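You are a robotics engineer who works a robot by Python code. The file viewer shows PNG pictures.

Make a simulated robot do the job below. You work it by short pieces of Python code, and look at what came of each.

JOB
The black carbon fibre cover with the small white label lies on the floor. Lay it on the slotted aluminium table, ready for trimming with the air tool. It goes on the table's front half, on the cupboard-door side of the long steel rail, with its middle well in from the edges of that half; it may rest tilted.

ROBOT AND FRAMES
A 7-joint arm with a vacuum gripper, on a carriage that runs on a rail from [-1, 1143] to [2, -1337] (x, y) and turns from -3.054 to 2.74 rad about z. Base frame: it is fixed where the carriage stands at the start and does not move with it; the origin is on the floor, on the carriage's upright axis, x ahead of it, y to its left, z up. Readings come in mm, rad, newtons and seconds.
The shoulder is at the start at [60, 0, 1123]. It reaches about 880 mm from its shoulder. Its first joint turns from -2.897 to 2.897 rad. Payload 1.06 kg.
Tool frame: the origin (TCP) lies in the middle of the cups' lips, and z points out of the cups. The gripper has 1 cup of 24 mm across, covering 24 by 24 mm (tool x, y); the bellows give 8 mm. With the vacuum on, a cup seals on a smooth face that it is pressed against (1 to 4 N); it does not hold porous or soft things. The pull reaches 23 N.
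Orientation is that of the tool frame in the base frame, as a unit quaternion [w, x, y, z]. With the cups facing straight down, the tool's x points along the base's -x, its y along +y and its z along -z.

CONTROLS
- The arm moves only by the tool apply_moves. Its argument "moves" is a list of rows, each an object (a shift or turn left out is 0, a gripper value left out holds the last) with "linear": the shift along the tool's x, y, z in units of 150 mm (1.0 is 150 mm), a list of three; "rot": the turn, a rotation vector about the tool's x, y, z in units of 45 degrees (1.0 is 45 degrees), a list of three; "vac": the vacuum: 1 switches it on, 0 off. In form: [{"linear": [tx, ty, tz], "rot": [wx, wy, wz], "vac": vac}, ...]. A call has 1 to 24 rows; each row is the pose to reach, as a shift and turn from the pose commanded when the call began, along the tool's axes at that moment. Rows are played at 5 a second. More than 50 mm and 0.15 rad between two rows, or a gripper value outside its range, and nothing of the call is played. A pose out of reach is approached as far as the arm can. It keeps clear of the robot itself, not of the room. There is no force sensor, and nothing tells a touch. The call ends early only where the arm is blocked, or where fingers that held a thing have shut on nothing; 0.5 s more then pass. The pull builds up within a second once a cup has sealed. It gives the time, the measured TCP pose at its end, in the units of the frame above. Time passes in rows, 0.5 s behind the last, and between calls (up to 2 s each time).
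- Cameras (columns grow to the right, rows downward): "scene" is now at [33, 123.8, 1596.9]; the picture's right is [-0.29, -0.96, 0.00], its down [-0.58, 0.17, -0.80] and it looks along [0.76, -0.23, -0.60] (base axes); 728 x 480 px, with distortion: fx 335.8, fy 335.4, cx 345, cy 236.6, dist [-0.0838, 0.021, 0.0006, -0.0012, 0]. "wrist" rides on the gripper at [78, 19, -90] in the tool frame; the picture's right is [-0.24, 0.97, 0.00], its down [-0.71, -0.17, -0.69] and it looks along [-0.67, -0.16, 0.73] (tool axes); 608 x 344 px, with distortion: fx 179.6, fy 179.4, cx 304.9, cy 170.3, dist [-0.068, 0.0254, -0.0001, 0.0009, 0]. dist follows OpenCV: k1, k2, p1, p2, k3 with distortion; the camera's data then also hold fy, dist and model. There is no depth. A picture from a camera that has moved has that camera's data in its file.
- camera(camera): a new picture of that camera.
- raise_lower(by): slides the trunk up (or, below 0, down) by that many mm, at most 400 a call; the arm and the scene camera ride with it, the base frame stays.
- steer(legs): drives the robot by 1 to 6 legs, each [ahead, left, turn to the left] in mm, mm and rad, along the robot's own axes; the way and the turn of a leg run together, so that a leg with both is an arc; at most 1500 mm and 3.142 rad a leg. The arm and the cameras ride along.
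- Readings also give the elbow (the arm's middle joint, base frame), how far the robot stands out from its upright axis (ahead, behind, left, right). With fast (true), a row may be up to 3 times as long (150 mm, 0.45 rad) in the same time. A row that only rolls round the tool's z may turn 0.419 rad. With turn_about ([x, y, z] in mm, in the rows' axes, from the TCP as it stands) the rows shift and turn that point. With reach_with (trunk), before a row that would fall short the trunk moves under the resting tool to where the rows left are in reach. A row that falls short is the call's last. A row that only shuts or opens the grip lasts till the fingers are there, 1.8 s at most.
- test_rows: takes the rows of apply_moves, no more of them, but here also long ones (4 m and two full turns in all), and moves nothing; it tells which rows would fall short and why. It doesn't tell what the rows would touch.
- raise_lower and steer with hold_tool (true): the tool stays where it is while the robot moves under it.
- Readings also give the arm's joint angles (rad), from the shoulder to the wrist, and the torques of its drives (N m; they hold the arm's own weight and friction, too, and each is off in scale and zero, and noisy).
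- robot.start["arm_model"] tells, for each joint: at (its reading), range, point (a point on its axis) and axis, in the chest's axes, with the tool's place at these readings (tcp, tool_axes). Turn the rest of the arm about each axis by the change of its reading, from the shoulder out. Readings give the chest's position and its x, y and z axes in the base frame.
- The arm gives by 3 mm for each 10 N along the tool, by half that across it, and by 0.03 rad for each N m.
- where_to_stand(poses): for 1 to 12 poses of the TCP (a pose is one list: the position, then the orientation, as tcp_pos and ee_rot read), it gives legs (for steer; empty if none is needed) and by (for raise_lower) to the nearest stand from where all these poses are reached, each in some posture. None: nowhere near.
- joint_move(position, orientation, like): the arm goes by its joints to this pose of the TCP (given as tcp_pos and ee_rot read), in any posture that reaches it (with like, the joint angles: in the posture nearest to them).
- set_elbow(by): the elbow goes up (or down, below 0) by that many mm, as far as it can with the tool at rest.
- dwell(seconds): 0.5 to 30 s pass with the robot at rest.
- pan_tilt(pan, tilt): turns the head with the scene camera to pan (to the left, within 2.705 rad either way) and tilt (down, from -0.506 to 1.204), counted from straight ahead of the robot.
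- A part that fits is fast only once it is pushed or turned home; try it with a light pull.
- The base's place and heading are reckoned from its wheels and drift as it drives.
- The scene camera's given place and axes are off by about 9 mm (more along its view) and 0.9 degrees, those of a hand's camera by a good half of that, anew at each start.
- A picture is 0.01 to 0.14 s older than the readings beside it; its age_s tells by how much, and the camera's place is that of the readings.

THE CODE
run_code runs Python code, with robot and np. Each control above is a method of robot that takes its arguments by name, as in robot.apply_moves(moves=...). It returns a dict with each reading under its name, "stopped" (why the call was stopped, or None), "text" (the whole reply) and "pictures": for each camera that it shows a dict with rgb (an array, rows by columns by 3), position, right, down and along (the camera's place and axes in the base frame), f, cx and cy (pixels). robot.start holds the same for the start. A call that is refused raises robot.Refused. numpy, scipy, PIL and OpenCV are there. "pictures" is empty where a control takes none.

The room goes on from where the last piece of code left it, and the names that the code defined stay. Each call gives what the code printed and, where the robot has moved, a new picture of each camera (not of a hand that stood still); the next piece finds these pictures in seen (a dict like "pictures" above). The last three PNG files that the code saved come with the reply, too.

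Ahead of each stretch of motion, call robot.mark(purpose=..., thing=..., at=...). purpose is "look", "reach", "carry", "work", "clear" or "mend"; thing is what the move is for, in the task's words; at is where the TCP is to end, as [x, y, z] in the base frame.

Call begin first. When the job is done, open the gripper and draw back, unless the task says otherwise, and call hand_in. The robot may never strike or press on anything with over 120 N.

Request:
begin()

```text
The code runs in /workdir/runs/start0.
t: 0.0
tcp_pos: [257.1, 341.6, 1080.6]
ee_rot: [0.0, 0.0, 1.0, 0.001]
joint angles: [-1.107, 0.152, -0.068, 2.016, 0.012, 0.974, 1.033]
joint torques: [0.33, -10.23, -0.14, -5.39, 0.18, 0.14, 0.04]
elbow: [104.6, 73.8, 1448.9]
trunk travel left (down, up): [-530.0, 60.0]
robot x, y, heading: [1.0, -0.4, -0.001]
stands out: [312.0, 223.0, 1354.0, 1547.0]
chest position: [-0.2, -0.2, 1122.6]
chest axes: [[1.0, 0.0, 0.0], [0.0, 1.0, 0.0], [0.0, 0.0, 1.0]]
head pan, tilt: [-0.293, 0.646]
at 0 s; pictures: scene, wrist
```

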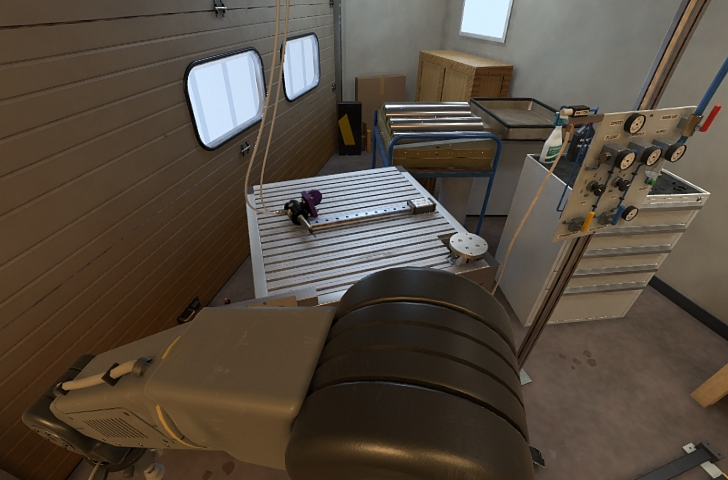

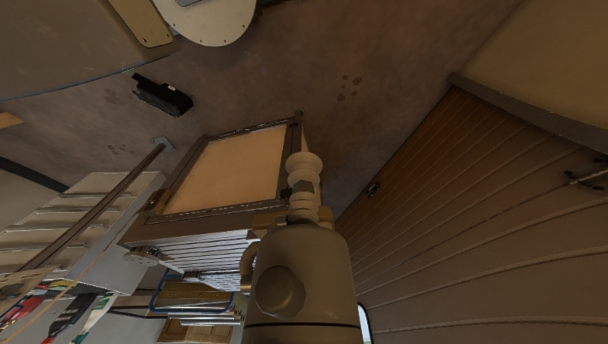

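```python
from PIL import Image
import cv2, json
s=robot.start
for k,v in s.items():
    if k not in('pictures','text'): print(k,v)
for c,p in s['pictures'].items():
    print(c,{k:v for k,v in p.items() if k!='rgb'})
def save(p,name,sc=2,box=None):
    im=Image.fromarray(p['rgb'])
    if box: im=im.crop(box)
    im.resize((int(im.width*sc),int(im.height*sc)),Image.LANCZOS).save(name)
save(s['pictures']['scene'],'a.png',2)
save(s['pictures']['wrist'],'b.png',2.5)
save(s['pictures']['wrist'],'c.png',8,(100,50,220,140))
```

```text
stopped None
t 0.0
tcp_pos [257.1, 341.6, 1080.6]
ee_rot [0.0, 0.0, 1.0, 0.001]
joint angles [-1.107, 0.152, -0.068, 2.016, 0.012, 0.974, 1.033]
joint torques [0.33, -10.23, -0.14, -5.39, 0.18, 0.14, 0.04]
elbow [104.6, 73.8, 1448.9]
trunk travel left (down, up) [-530.0, 60.0]
robot x, y, heading [1.0, -0.4, -0.001]
stands out [312.0, 223.0, 1354.0, 1547.0]
chest position [-0.2, -0.2, 1122.6]
chest axes [[1.0, 0.0, 0.0], [0.0, 1.0, 0.0], [0.0, 0.0, 1.0]]
head pan, tilt [-0.293, 0.646]
arm_model {'at': [-1.10671, 0.15272, -0.06737, 2.01603, 0.01239, 0.9732, 1.03306], 'range': [[-2.86234, 2.86234], [-1.46608, 2.05949], [-2.56563, 2.56563], [0.03491, 2.56563], [-2.86234, 2.86234], [-2.00713, 2.00713], [-3.00197, 3.00197]], 'point': [[60.0, 0.0, -163.7], [60.0, 0.0, 0.0], [66.8, 13.5, 98.3], [101.1, 76.6, 321.9], [158.5, 173.7, 289.9], [258.5, 341.5, 156.9], [258.5, 341.5, 86.9]], 'axis': [[0.0, 0.0, -1.0], [-0.8943, 0.4475, 0.0], [0.068, 0.136, 0.9884], [-0.8625, 0.506, -0.0102], [0.4233, 0.7101, -0.5626], [-0.8589, 0.5121, 0.0001], [0.0, 0.0001, -1.0]], 'slides': [False, False, False, False, False, False, False], 'tcp': [258.5, 341.6, -41.1], 'tool_axes': [[-1.0, 0.0, 0.0], [0.0, 1.0, 0.0001], [0.0, 0.0001, -1.0]]}
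scene {'position': array([  33. ,  123.8, 1596.9]), 'right': array([-0.2886, -0.9574,  0.    ]), 'down': array([-0.5759,  0.1736, -0.7988]), 'along': array([ 0.7648, -0.2306, -0.6015]), 'f': 335.8, 'cx': 345.0, 'cy': 236.6, 'fy': 335.4, 'dist': array([-0.0838,  0.021 ,  0.0006, -0.0012,  0.    ]), 'model': 'radial', 'age_s': 0.028}
wrist {'position': array([ 181.5,  360.6, 1171.7]), 'right': array([ 0.2342,  0.9722, -0.    ]), 'down': array([ 0.7076, -0.1705,  0.6857]), 'along': array([ 0.6666, -0.1605, -0.7279]), 'f': 179.6, 'cx': 304.9, 'cy': 170.3, 'fy': 179.4, 'dist': array([-0.068 ,  0.0254, -0.0001,  0.0009,  0.    ]), 'model': 'radial', 'age_s': 0.042}
at 0 s; pictures: a.png, b.png, c.png
```

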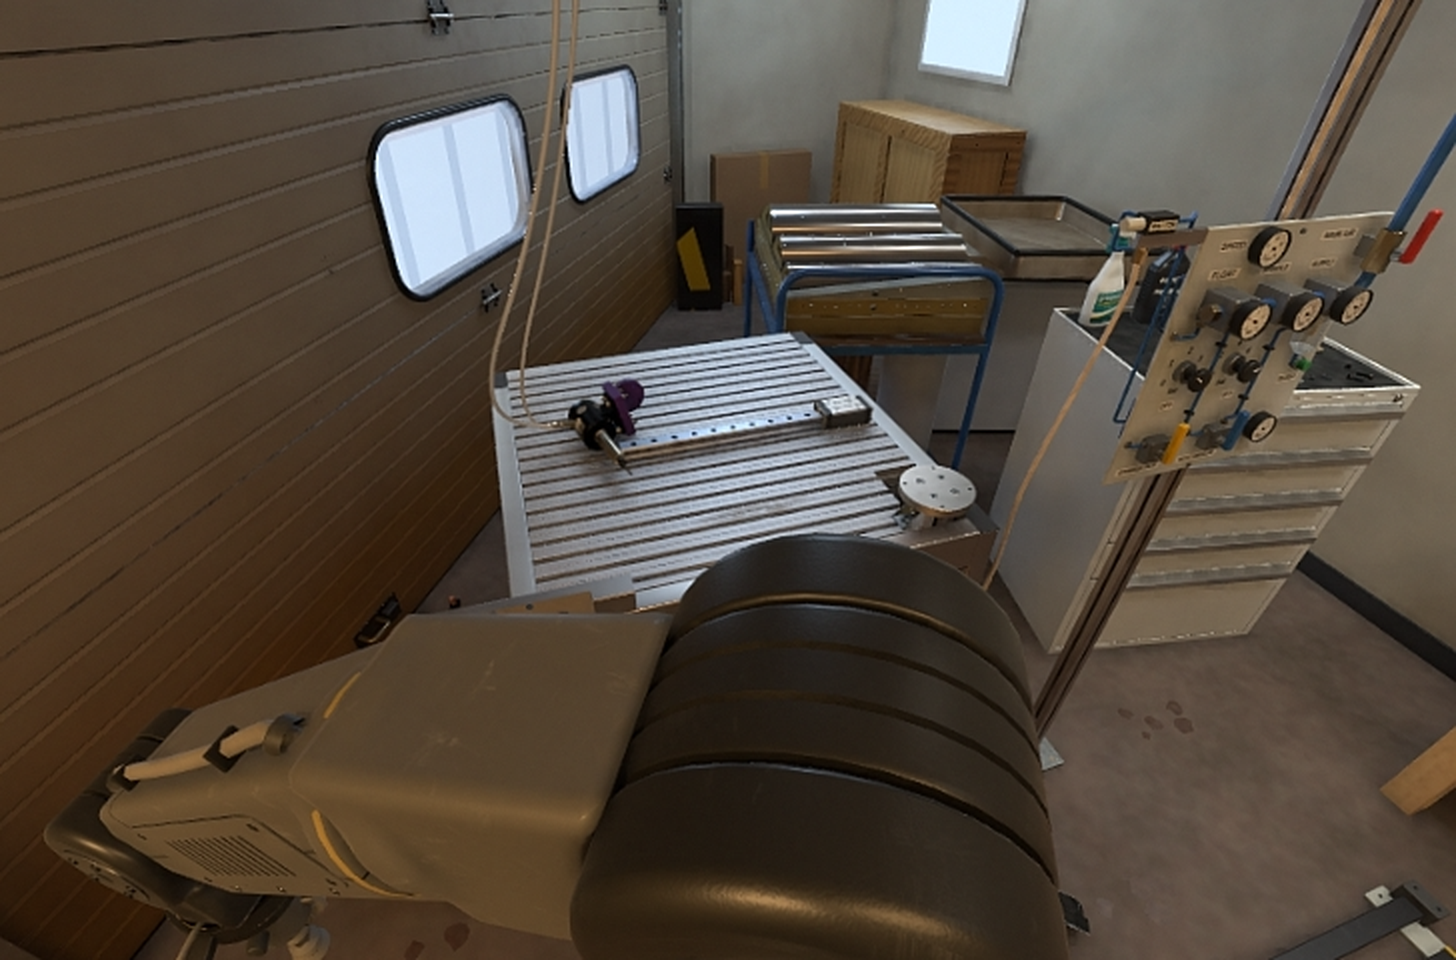

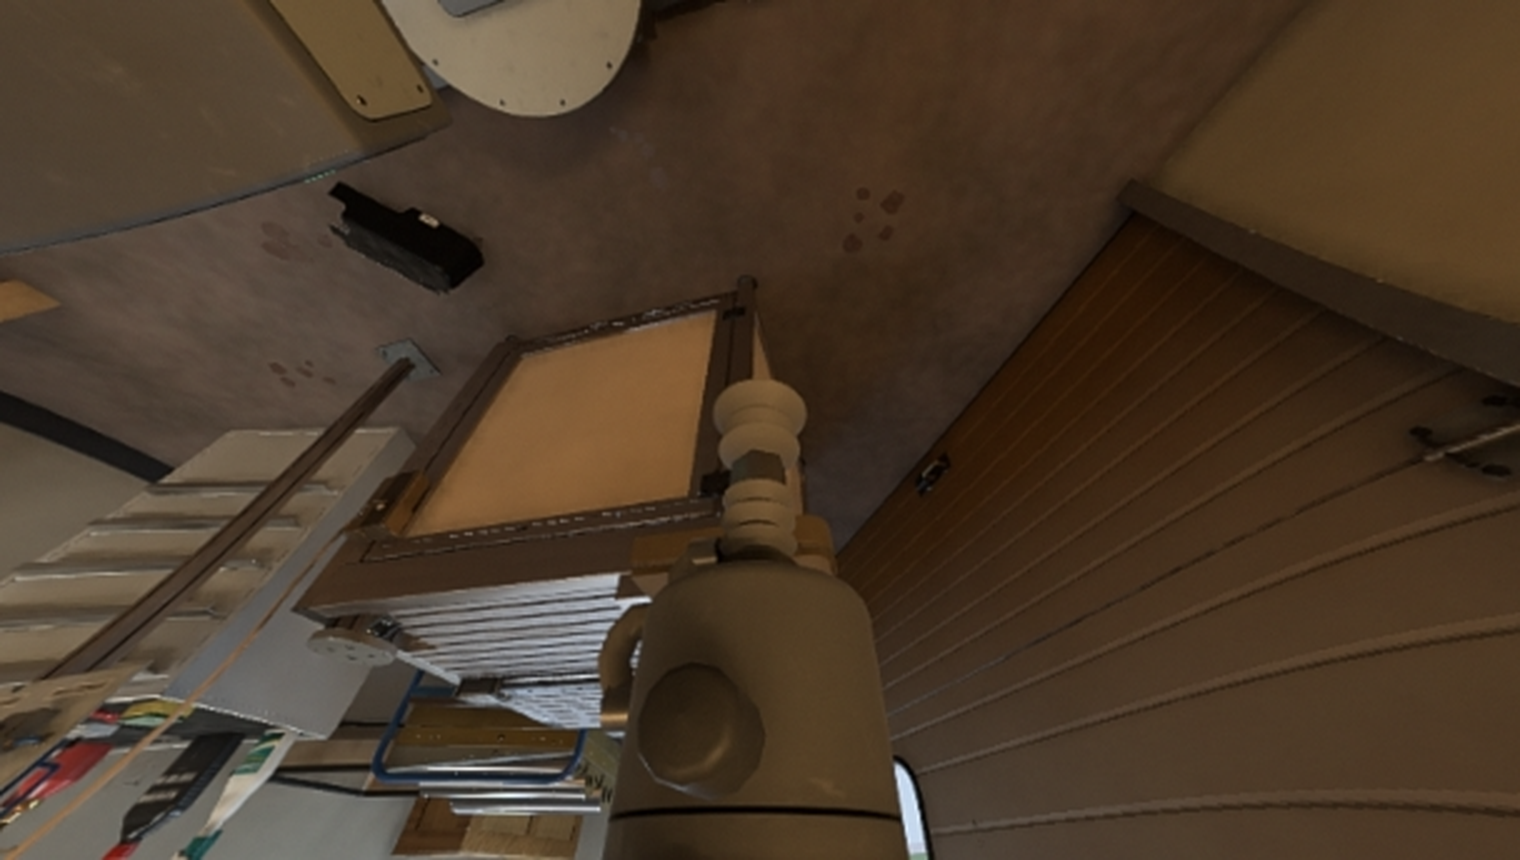

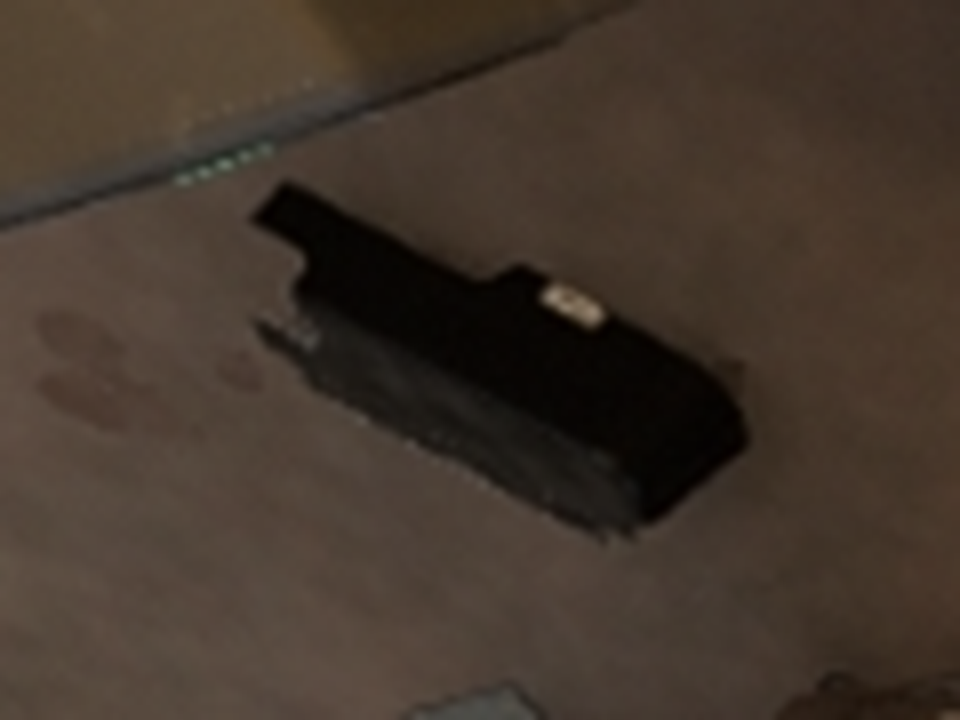

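```python
np.set_printoptions(precision=1,suppress=True)
def K(p): return np.array([[p['f'],0,p['cx']],[0,p.get('fy',p['f']),p['cy']],[0,0,1.]])
def ray(p,u,v):
    x=cv2.undistortPointsIter(np.array([[[u,v]]],float),K(p),np.array(p['dist'],float),None,None,(cv2.TERM_CRITERIA_COUNT|cv2.TERM_CRITERIA_EPS,100,1e-10))[0,0]
    d=x[0]*np.array(p['right'])+x[1]*np.array(p['down'])+np.array(p['along'])
    return d/np.linalg.norm(d)
def atz(p,u,v,z):
    d=ray(p,u,v);o=np.array(p['position']);return o+d*(z-o[2])/d[2]
def proj(p,P):
    P=np.atleast_2d(np.array(P,float))-np.array(p['position'])
    R=np.array([p['right'],p['down'],p['along']])
    return cv2.projectPoints((P@R.T).reshape(-1,1,3),np.zeros(3),np.zeros(3),K(p),np.array(p['dist'],float))[0].reshape(-1,2)
def tri(obs):
    A=np.zeros((3,3));b=np.zeros(3)
    for p,u,v in obs:
        d=ray(p,u,v);M=np.eye(3)-np.outer(d,d);A+=M;b+=M@np.array(p['position'])
    X=np.linalg.solve(A,b)
    return X,[np.linalg.norm(np.cross(X-np.array(p['position']),ray(p,u,v))).round(1) for p,u,v in obs]
S0=s['pictures']['scene'];W0=s['pictures']['wrist']
for n,(u,v) in dict(tip=(100+285/8,50+185/8),label=(100+573/8,50+305/8),c1=(100+745/8,50+430/8),top1=(100+640/8,50+520/8),top2=(100+300/8,50+300/8),tip2=(100+255/8,50+320/8)).items():
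    print(n,[atz(W0,u,v,z) for z in(0,50,100)])
print('legs',atz(W0,747/2.5,283/2.5,0),atz(W0,512/2.5,342/2.5,0),'pole',atz(W0,408/2.5,360/2.5,0),atz(S0,1045/2,755/2,0))
print('disc',tri([(S0,937/2,488/2),(W0,352/2.5,648/2.5)]))
print('corner',tri([(S0,997/2,530/2),(W0,296/2.5,609/2.5)]))
```

```text
tip [array([ 215.6, -715.5,    0. ]), array([ 214.1, -669.6,   50. ]), array([ 212.7, -623.7,  100. ])]
label [array([ 345.6, -562.8,    0. ]), array([ 338.6, -523.4,   50. ]), array([ 331.6, -484. ,  100. ])]
c1 [array([ 471.5, -491.5,    0. ]), array([ 459.1, -455.1,   50. ]), array([ 446.7, -418.8,  100. ])]
top1 [array([ 518.5, -637.5,    0. ]), array([ 504.1, -594.9,   50. ]), array([ 489.7, -552.3,  100. ])]
top2 [array([ 286.4, -777.7,    0. ]), array([ 281.9, -729.1,   50. ]), array([ 277.5, -680.5,  100. ])]
tip2 [array([ 290.1, -827.3,    0. ]), array([ 285.5, -776.6,   50. ]), array([ 280.8, -725.9,  100. ])]
legs [715.4 188.5   0. ] [ 724.4 -570.5    0. ] pole [ 698.4 -950.6    0. ] [  630.2 -1021.3     0. ]
disc (array([ 792.4, -550. ,  881.8]), [np.float64(12.0), np.float64(12.0)])
corner (array([ 711.4, -629.1,  835.6]), [np.float64(15.7), np.float64(15.7)])
at 0 s; pictures: none, as the robot has not moved
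```

```python
save(S0,'a.png',5,(230,150,510,320))
save(W0,'b.png',6,(100,180,350,320))
for z in(800,835,860):
  print(z)
  for n,(u,v) in dict(backL=(494/2,372/2),backR=(803/2,332/2),frontR=(997/2,530/2),frontL=(512/2,597/2),railL=(622/2,450/2),railR=(868/2,420/2),tooltip=(630/2,472/2)).items():
    print('  ',n,atz(S0,u,v,z))
```

```text
800
   backL [1589.5  164.7  800. ]
   backR [1578.1 -668.4  800. ]
   frontR [ 723.3 -663.1  800. ]
   frontL [813.7 184.7 800. ]
   railL [1163.4  -70.1  800. ]
   railR [1120.6 -617.5  800. ]
   tooltip [1084.3  -69.2  800. ]
835
   backL [1521.1  162.9  835. ]
   backR [1510.2 -633.6  835. ]
   frontR [ 693.  -628.6  835. ]
   frontL [779.4 182.  835. ]
   railL [1113.7  -61.6  835. ]
   railR [1072.8 -584.9  835. ]
   tooltip [1038.1  -60.7  835. ]
860
   backL [1472.3  161.6  860. ]
   backR [1461.8 -608.8  860. ]
   frontR [ 671.3 -603.9  860. ]
   frontL [754.9 180.1 860. ]
   railL [1078.3  -55.5  860. ]
   railR [1038.7 -561.7  860. ]
   tooltip [1005.1  -54.7  860. ]
at 0 s; pictures: a.png, b.png
```

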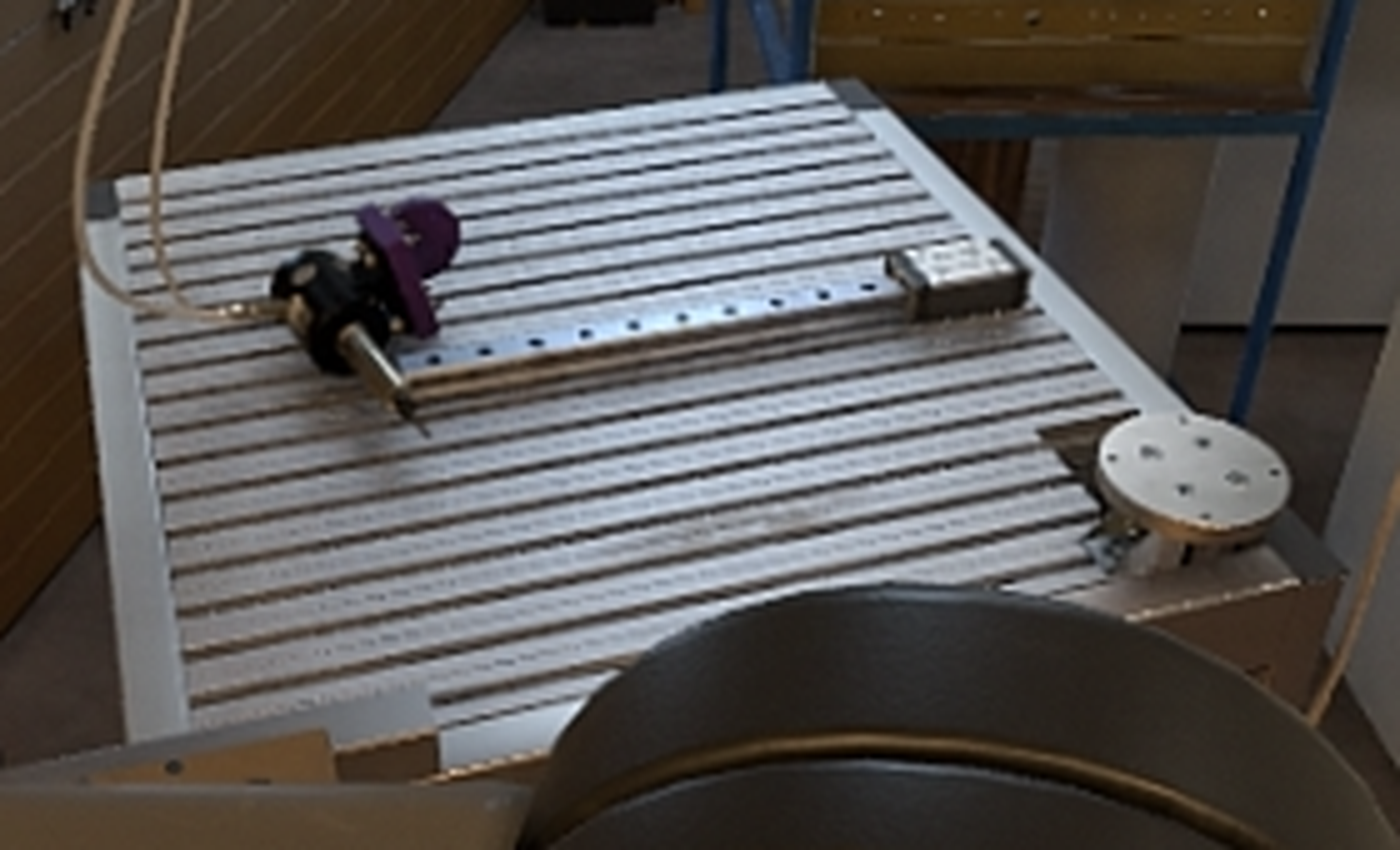

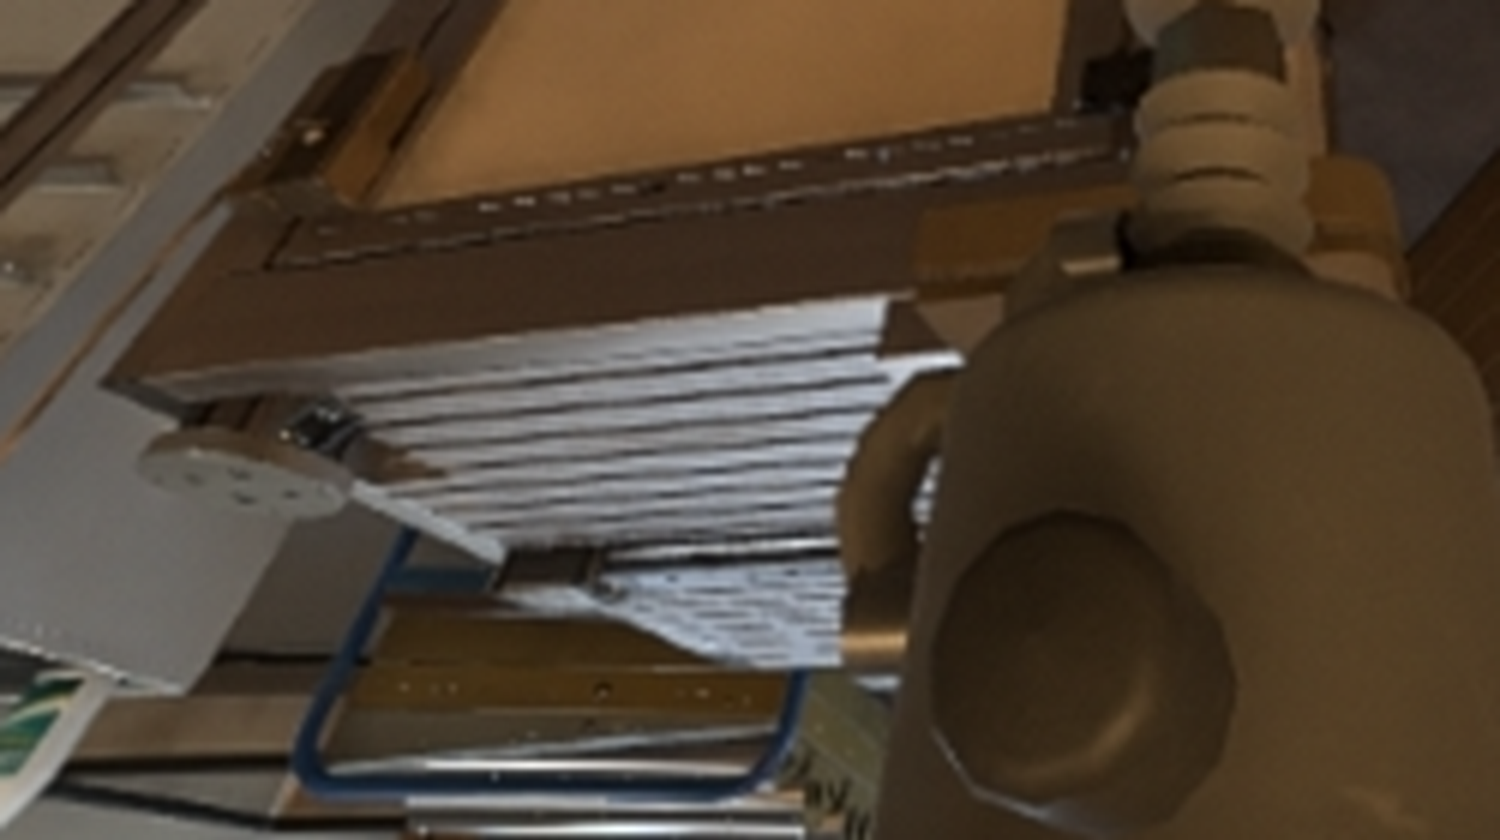

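```python
robot.mark(purpose="reach",thing="black carbon fibre cover",at=[257,112,1081])
r=robot.steer(legs=[[0,-230,0]])
print(r['text'])
```

```text
t: 1.9
tcp_pos: [257.7, 119.6, 1081.1]
ee_rot: [0.0, -0.001, 1.0, 0.001]
joint angles: [-1.107, 0.152, -0.068, 2.016, 0.012, 0.974, 1.033]
joint torques: [0.3, -10.12, -0.24, -5.35, 0.16, 0.16, 0.05]
elbow: [100.7, -145.6, 1444.6]
trunk travel left (down, up): [-530.0, 60.0]
robot x, y, heading: [3.9, -219.5, 0.005]
stands out: [312.0, 223.0, 1575.0, 1326.0]
chest position: [0.7, -221.2, 1123.9]
chest axes: [[1.0, 0.0016, 0.0], [-0.0016, 1.0, 0.0002], [0.0, -0.0002, 1.0]]
head pan, tilt: [-0.293, 0.646]
at 2 s; pictures: scene, wrist
```

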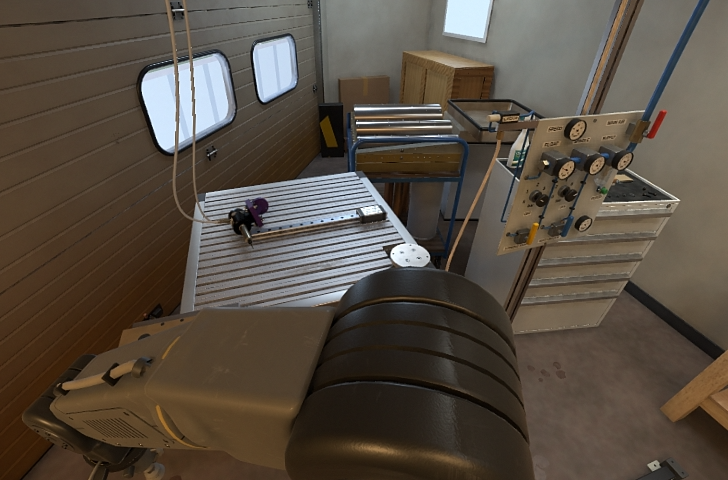

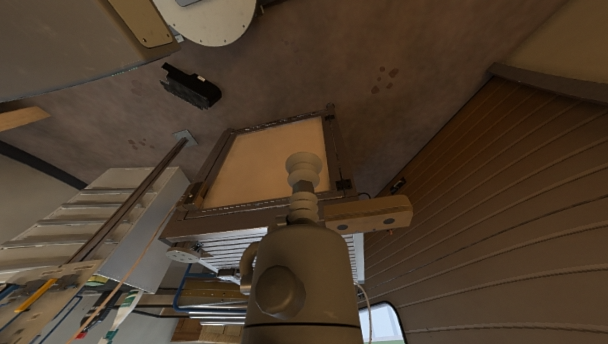

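```python
S1=seen['scene'];W1=seen['wrist']
def saveg(p,name,sc,box,g=0.5):
    q=dict(p);q['rgb']=(255*(p['rgb']/255.)**g).astype(np.uint8);save(q,name,sc,box)
save(S1,'a.png',5,(170,160,450,330))
saveg(W1,'b.png',10,(140,45,240,125))
saveg(W0,'c.png',10,(110,55,210,135))
print(S1['position'],W1['position'])
```

```text
[  32.9  -97.5 1597. ] [ 181.9  139.6 1172.1]
at 2 s; pictures: a.png, b.png, c.png
```

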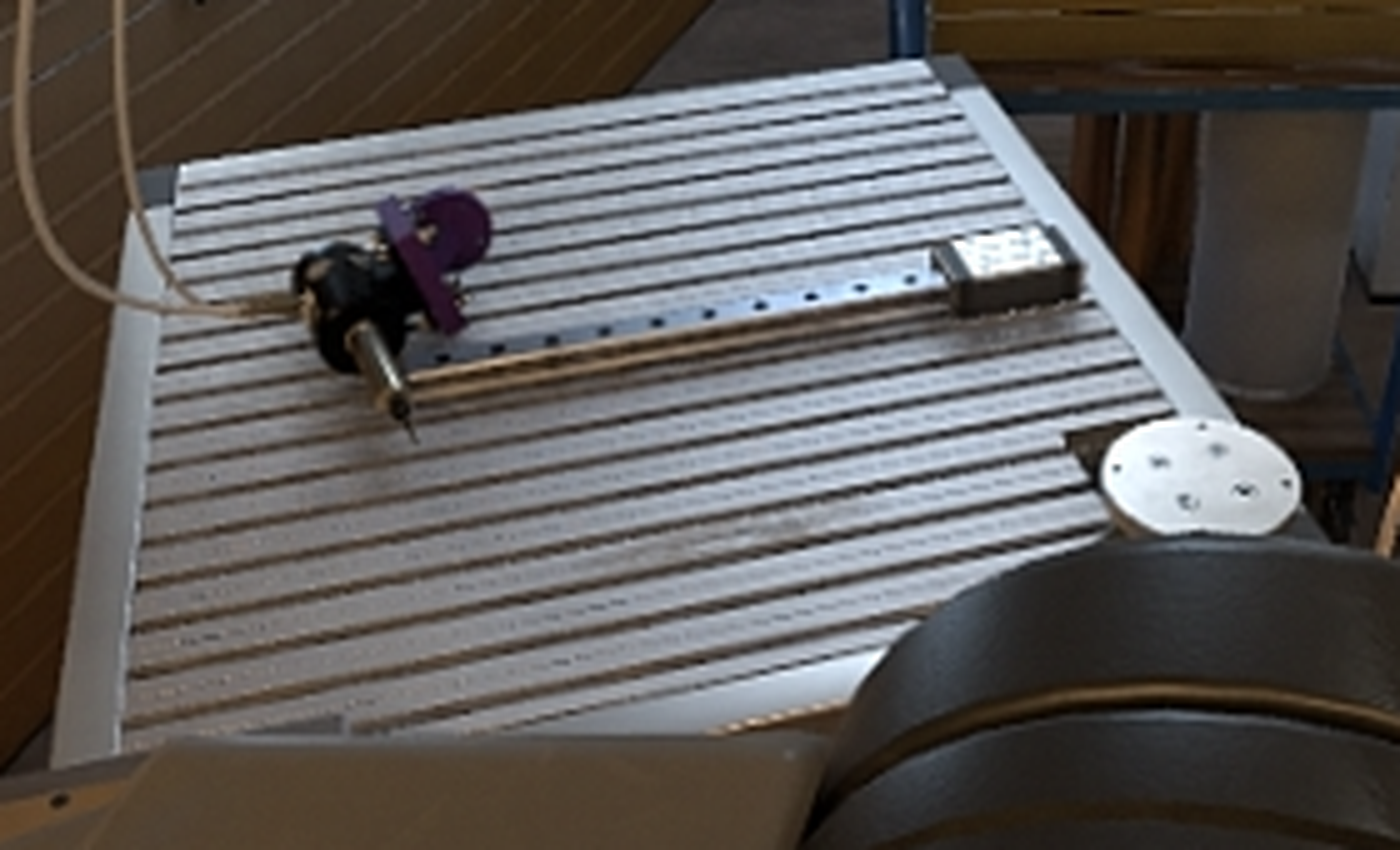

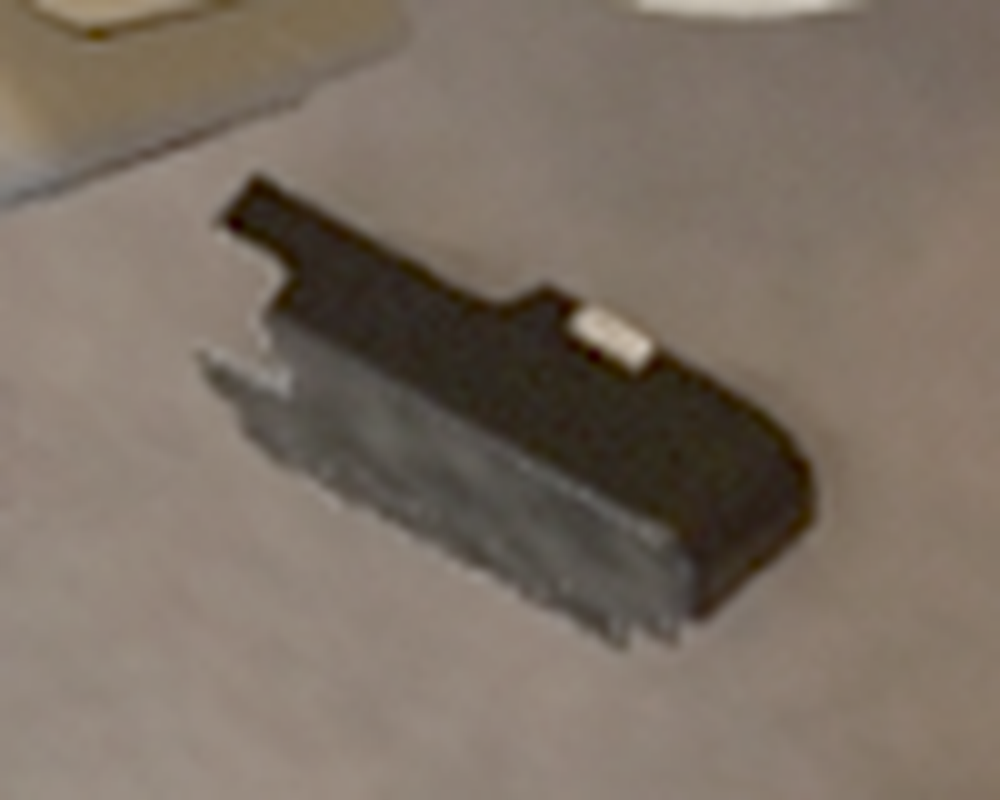

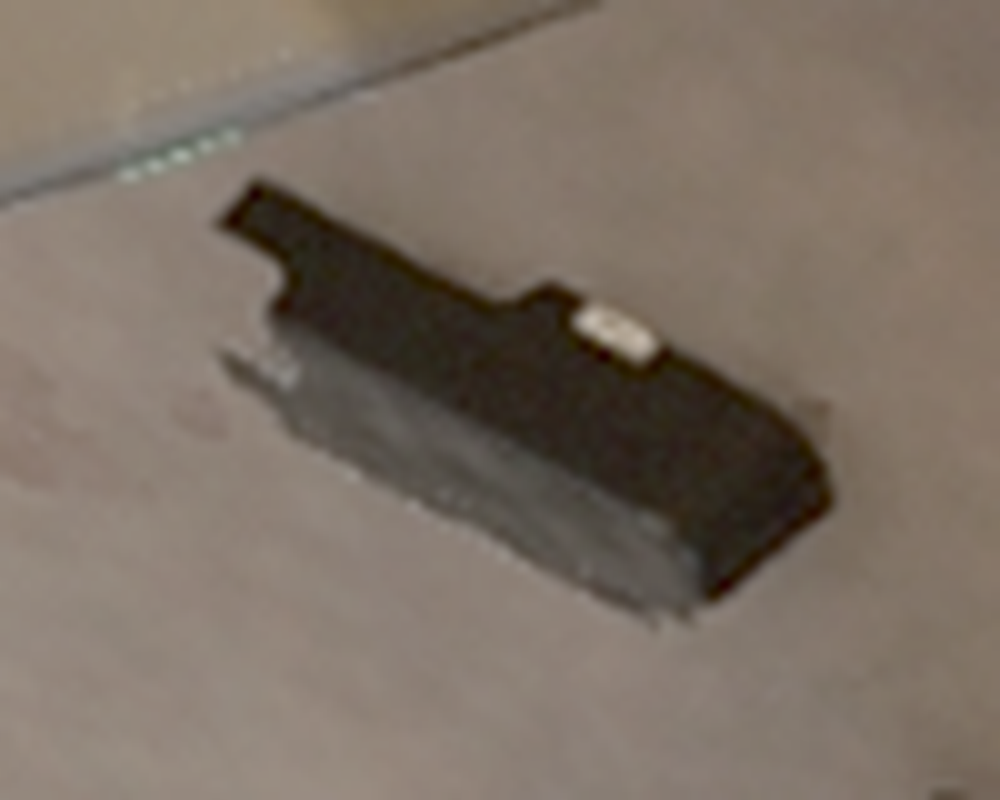

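```python
def cp(box,sc,x,y): return (box[0]+x/sc-0.5,box[1]+y/sc-0.5)
for n,a,b in [('tip',(260,178),(258,173)),('tipb',(218,222),(217,220)),('label',(615,333),(612,338)),('notch',(550,283),(547,286)),('topnearL',(272,318),(268,315)),('tip2',(218,350),(197,355)),('end',(710,603),(702,620)),('end2',(655,625),(622,650)),('c',(833,497),(818,510))]:
    print(n,tri([(W0,*cp((110,55),10,*a)),(W1,*cp((140,45),10,*b))]))
for n,a,b in [('backL',(115,180),(180,165)),('backR',(828,82),(922,60)),('disc1',(1203,441),(1217,449)),('disc2',(1185,489),(1187,502)),('tooltip',(428,435),(415,443)),('hole1',(433,359),(442,358)),('hole10',(868,287),(910,279)),('refl',(1037,430),(1063,435)),('bk',(850,110),(947,95))]:
    print(n,tri([(S0,*cp((230,150),5,*a)),(S1,*cp((170,160),5,*b))]))
from scipy.spatial.transform import Rotation as Rot
from scipy.optimize import least_squares
AM=s['arm_model'];q0=np.array(AM['at']);PT=np.array(AM['point']);AX=np.array(AM['axis']);RG=np.array(AM['range'])
def fk(q):
    R=np.eye(3);t=np.zeros(3);pts=[]
    for i in range(7):
        pts.append(R@PT[i]+t)
        Ri=Rot.from_rotvec(AX[i]/np.linalg.norm(AX[i])*(q[i]-q0[i])).as_matrix()
        t=R@(PT[i]-Ri@PT[i])+t;R=R@Ri
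    return R@np.array(AM['tcp'])+t,R@np.array(AM['tool_axes']).T,np.array(pts)
print(fk(np.zeros(7)))
def quat(R): q=Rot.from_matrix(R).as_quat();return [float(q[3]),float(q[0]),float(q[1]),float(q[2])]
def Rq(q): return Rot.from_quat([q[1],q[2],q[3],q[0]]).as_matrix()
RD=np.diag([-1.,1,-1])
def Rt(yaw,pitch,roll=0): # tool down, tipped forward by pitch, heading yaw (deg)
    return Rot.from_euler('z',yaw,degrees=True).as_matrix()@Rot.from_euler('y',-pitch,degrees=True).as_matrix()@RD@Rot.from_euler('z',roll,degrees=True).as_matrix()
for x,p in[(730,0),(780,0),(800,20),(830,30),(860,45),(880,0)]:
    try: print(x,p,robot.where_to_stand(poses=[[x,-220,950]+quat(Rt(0,p))])['text'])
    except Exception as e: print(e)
```

```text
tip (array([ 210.5, -729.9,  -19.2]), [np.float64(1.8), np.float64(1.8)])
tipb (array([ 224. , -755.4,    4.2]), [np.float64(1.3), np.float64(1.3)])
label (array([ 342.7, -568.2,   -3.7]), [np.float64(0.6), np.float64(0.6)])
notch (array([ 307.5, -597.5,  -16.9]), [np.float64(0.7), np.float64(0.7)])
topnearL (array([ 273.5, -734.6,   42.9]), [np.float64(2.1), np.float64(2.1)])
tip2 (array([ 285.3, -834.7,   -6.5]), [np.float64(1.9), np.float64(1.9)])
end (array([ 493. , -559.9,   86. ]), [np.float64(0.4), np.float64(0.4)])
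end2 (array([ 520.1, -677.9,    7.1]), [np.float64(0.2), np.float64(0.2)])
c (array([ 473.8, -500.9,   -7.4]), [np.float64(1.7), np.float64(1.7)])
backL (array([1528. ,  137.3,  829.5]), [np.float64(0.5), np.float64(0.5)])
backR (array([1453. , -568.5,  869.3]), [np.float64(0.4), np.float64(0.4)])
disc1 (array([ 784.2, -555.3,  903.4]), [np.float64(0.3), np.float64(0.3)])
disc2 (array([ 744.1, -515.2,  900.9]), [np.float64(0.2), np.float64(0.2)])
tooltip (array([975.5, -49.6, 879.2]), [np.float64(0.8), np.float64(0.8)])
hole1 (array([1077.5,  -76. ,  873.6]), [np.float64(0.0), np.float64(0.0)])
hole10 (array([1071.4, -435.2,  878.1]), [np.float64(0.4), np.float64(0.4)])
refl (array([ 884.3, -489.8,  854.5]), [np.float64(0.4), np.float64(0.4)])
bk (array([1436.8, -588.9,  839.6]), [np.float64(3.5), np.float64(3.5)])
(array([ 60. ,   0. , 876.9]), array([[ 1., -0., -0.],
       [ 0.,  1., -0.],
       [ 0.,  0.,  1.]]), array([[  60. ,    0. , -163.7],
       [  60. ,    0. ,    0. ],
       [  60. ,   -0. ,   99.5],
       [  97. ,    0. ,  331.4],
       [  60. ,   -0. ,  442.6],
       [  60. ,   -0. ,  678.9],
       [  60. ,   -0. ,  748.9]]))
730 0 legs: None
by: None
780 0 legs: None
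by: None
800 20 legs: None
by: None
830 30 legs: None
by: None
860 45 legs: None
by: None
880 0 legs: None
by: None
at 2 s; pictures: scene, wrist
```

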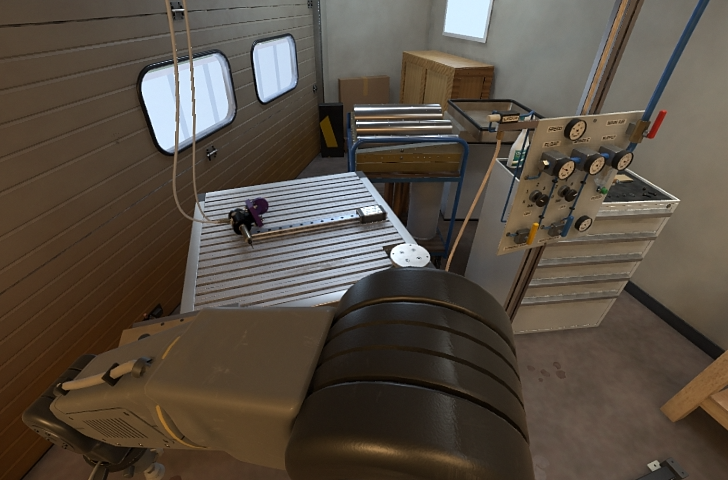

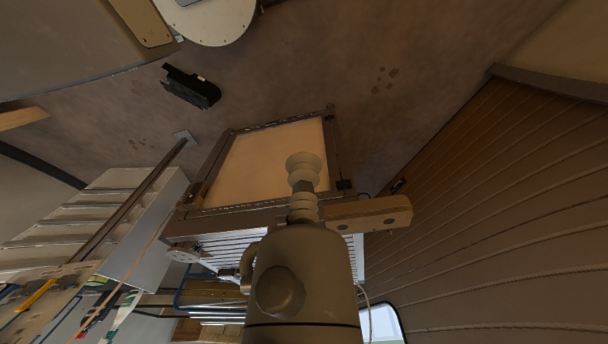

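```python
last=r
def row(P,R,P0=None,R0=None,vac=None):
    P0=np.array(last['tcp_pos']) if P0 is None else P0
    R0=Rq(last['ee_rot']) if R0 is None else R0
    d={'linear':(R0.T@(np.array(P,float)-P0)/150).tolist(),'rot':(Rot.from_matrix(R0.T@R).as_rotvec()/(np.pi/4)).tolist()}
    if vac is not None:d['vac']=vac
    return d
for x,p in[(700,0),(730,0),(780,20),(800,20),(830,30),(850,45),(870,45),(880,60),(900,75)]:
    try: print(x,p,robot.test_rows(moves=[row([450,-220,1050],Rt(0,p/2)),row([x,-220,950],Rt(0,p))])['text'], robot.where_to_stand(poses=[[x,-220,950]+quat(Rt(0,p))])['text'].replace('\n',' '))
    except Exception as e: print(e)
```

```text
700 0 every row is in reach legs: [] by: 0.0
730 0 every row is in reach legs: None by: None
780 20 every row is in reach legs: None by: None
800 20 every row is in reach legs: None by: None
830 30 every row is in reach legs: None by: None
850 45 every row is in reach legs: None by: None
870 45 every row is in reach legs: None by: None
880 60 every row is in reach legs: None by: None
900 75 every row is in reach legs: None by: None
at 2 s; pictures: scene, wrist
```

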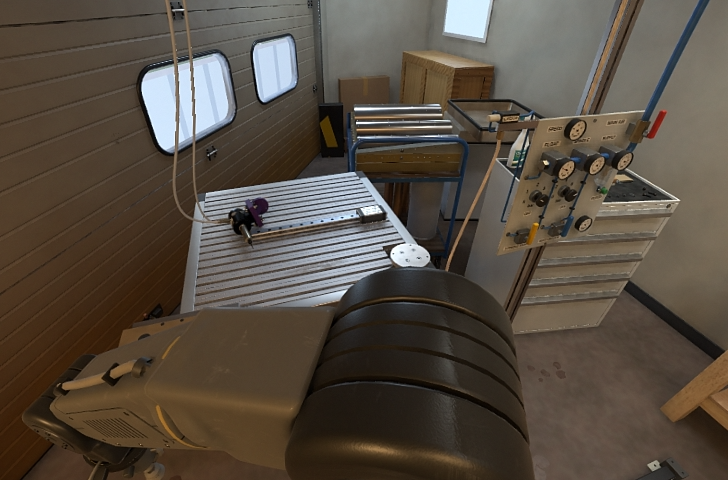

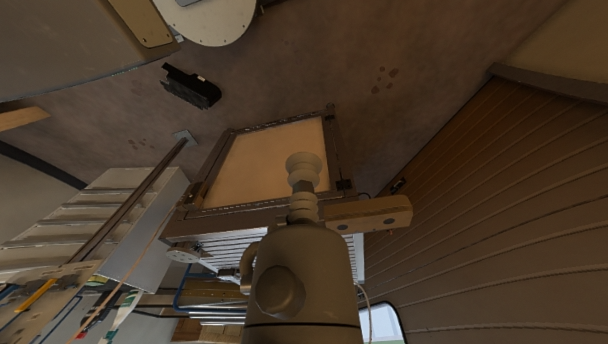

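```python
print('panel corner',tri([(S0,553,241),(S1,496,254)]))
def ik(P,R,chest,seed):
    def f(q):
        p,Rr,_=fk(q)
        return np.r_[p+chest-P,200*Rot.from_matrix(Rr@R.T).as_rotvec(),0.5*(q-seed),5*q[2]]
    o=least_squares(f,seed,bounds=(RG[:,0],RG[:,1]));return o.x,np.linalg.norm(o.fun[:6])
P=np.array([365,-640,800.]);R=Rt(-49,0)
q,e=ik(P,R,np.array(last['chest position']),np.array([0.9,1.0,0,1.3,0,0.8,0]))
print(q.round(2).tolist(),e)
robot.mark(purpose="reach",thing="black carbon fibre cover",at=[365,-640,270])
last=robot.joint_move(position=P.tolist(),orientation=quat(R),like=q.tolist())
print(last['text'])
```

```text
panel corner (array([ 620.7, -740. ,  969. ]), [np.float64(0.5), np.float64(0.5)])
[0.94, 1.0, 0.0, 1.57, -0.0, 0.57, -0.09] 0.0009090365411035466
t: 5.9
tcp_pos: [365.8, -641.1, 799.5]
ee_rot: [-0.001, 0.414, 0.91, 0.0]
joint angles: [0.927, 1.002, -0.023, 1.566, 0.035, 0.574, -0.112]
joint torques: [0.39, -19.11, -0.48, -3.42, 0.1, 0.06, 0.06]
elbow: [237.3, -461.5, 1269.5]
trunk travel left (down, up): [-530.0, 60.0]
robot x, y, heading: [2.1, -222.9, 0.003]
stands out: [421.0, 223.0, 1575.0, 1325.0]
chest position: [0.6, -221.7, 1123.8]
chest axes: [[1.0, 0.0016, 0.0001], [-0.0016, 1.0, 0.0], [-0.0001, 0.0, 1.0]]
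head pan, tilt: [-0.293, 0.646]
at 6 s; pictures: scene, wrist
```

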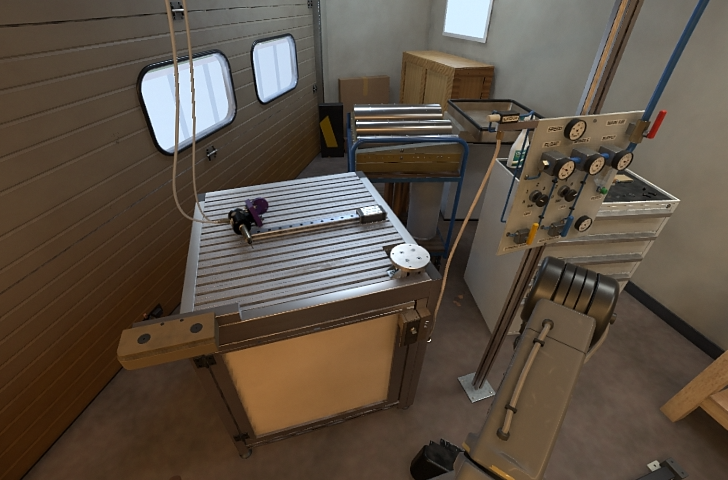

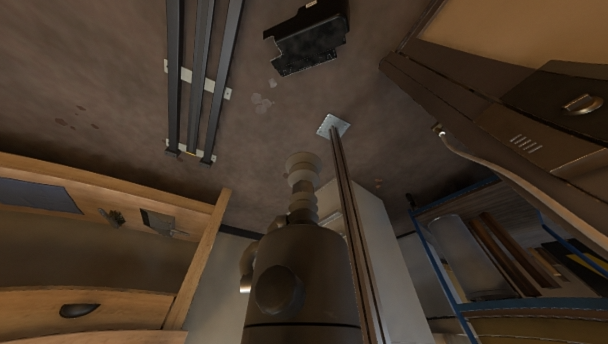

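```python
S2=seen['scene'];W2=seen['wrist']
last=robot.raise_lower(by=-400)
S3=robot.camera(camera='scene')['pictures']['scene'];W3=robot.camera(camera='wrist')['pictures']['wrist']
print(last['text'])
if last['stopped'] is None:
    last=robot.raise_lower(by=-125)
    print(last['text'])
S4=robot.camera(camera='scene')['pictures']['scene'];W4=robot.camera(camera='wrist')['pictures']['wrist']
saveg(W2,'a.png',10,(250,0,370,90))
saveg(W3,'b.png',7,(210,0,410,130))
saveg(W4,'c.png',6,(190,0,440,160))
```

```text
t: 11.4
tcp_pos: [365.5, -640.8, 401.9]
ee_rot: [0.0, 0.414, 0.91, -0.001]
joint angles: [0.937, 0.998, -0.007, 1.569, 0.01, 0.574, -0.093]
joint torques: [0.56, -18.38, -0.03, -3.85, 0.09, 0.09, 0.09]
elbow: [237.2, -462.3, 871.9]
trunk travel left (down, up): [-130.0, 460.0]
robot x, y, heading: [2.1, -222.9, 0.003]
stands out: [421.0, 223.0, 1575.0, 1325.0]
chest position: [0.3, -221.4, 722.0]
chest axes: [[1.0, 0.0016, 0.0001], [-0.0016, 1.0, 0.0], [-0.0001, 0.0, 1.0]]
head pan, tilt: [-0.293, 0.646]
t: 13.5
tcp_pos: [364.6, -641.7, 275.9]
ee_rot: [-0.001, 0.414, 0.91, 0.0]
joint angles: [0.937, 1.002, -0.007, 1.567, 0.009, 0.572, -0.093]
joint torques: [0.39, -18.57, -0.27, -3.91, 0.16, 0.06, 0.06]
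elbow: [235.9, -462.1, 745.1]
trunk travel left (down, up): [-5.0, 585.0]
robot x, y, heading: [2.1, -222.9, 0.003]
stands out: [421.0, 223.0, 1575.0, 1325.0]
chest position: [0.1, -221.6, 597.0]
chest axes: [[1.0, 0.0016, 0.0], [-0.0016, 1.0, 0.0], [0.0, 0.0, 1.0]]
head pan, tilt: [-0.293, 0.646]
at 13 s; pictures: scene, wrist, a.png, b.png, c.png
```

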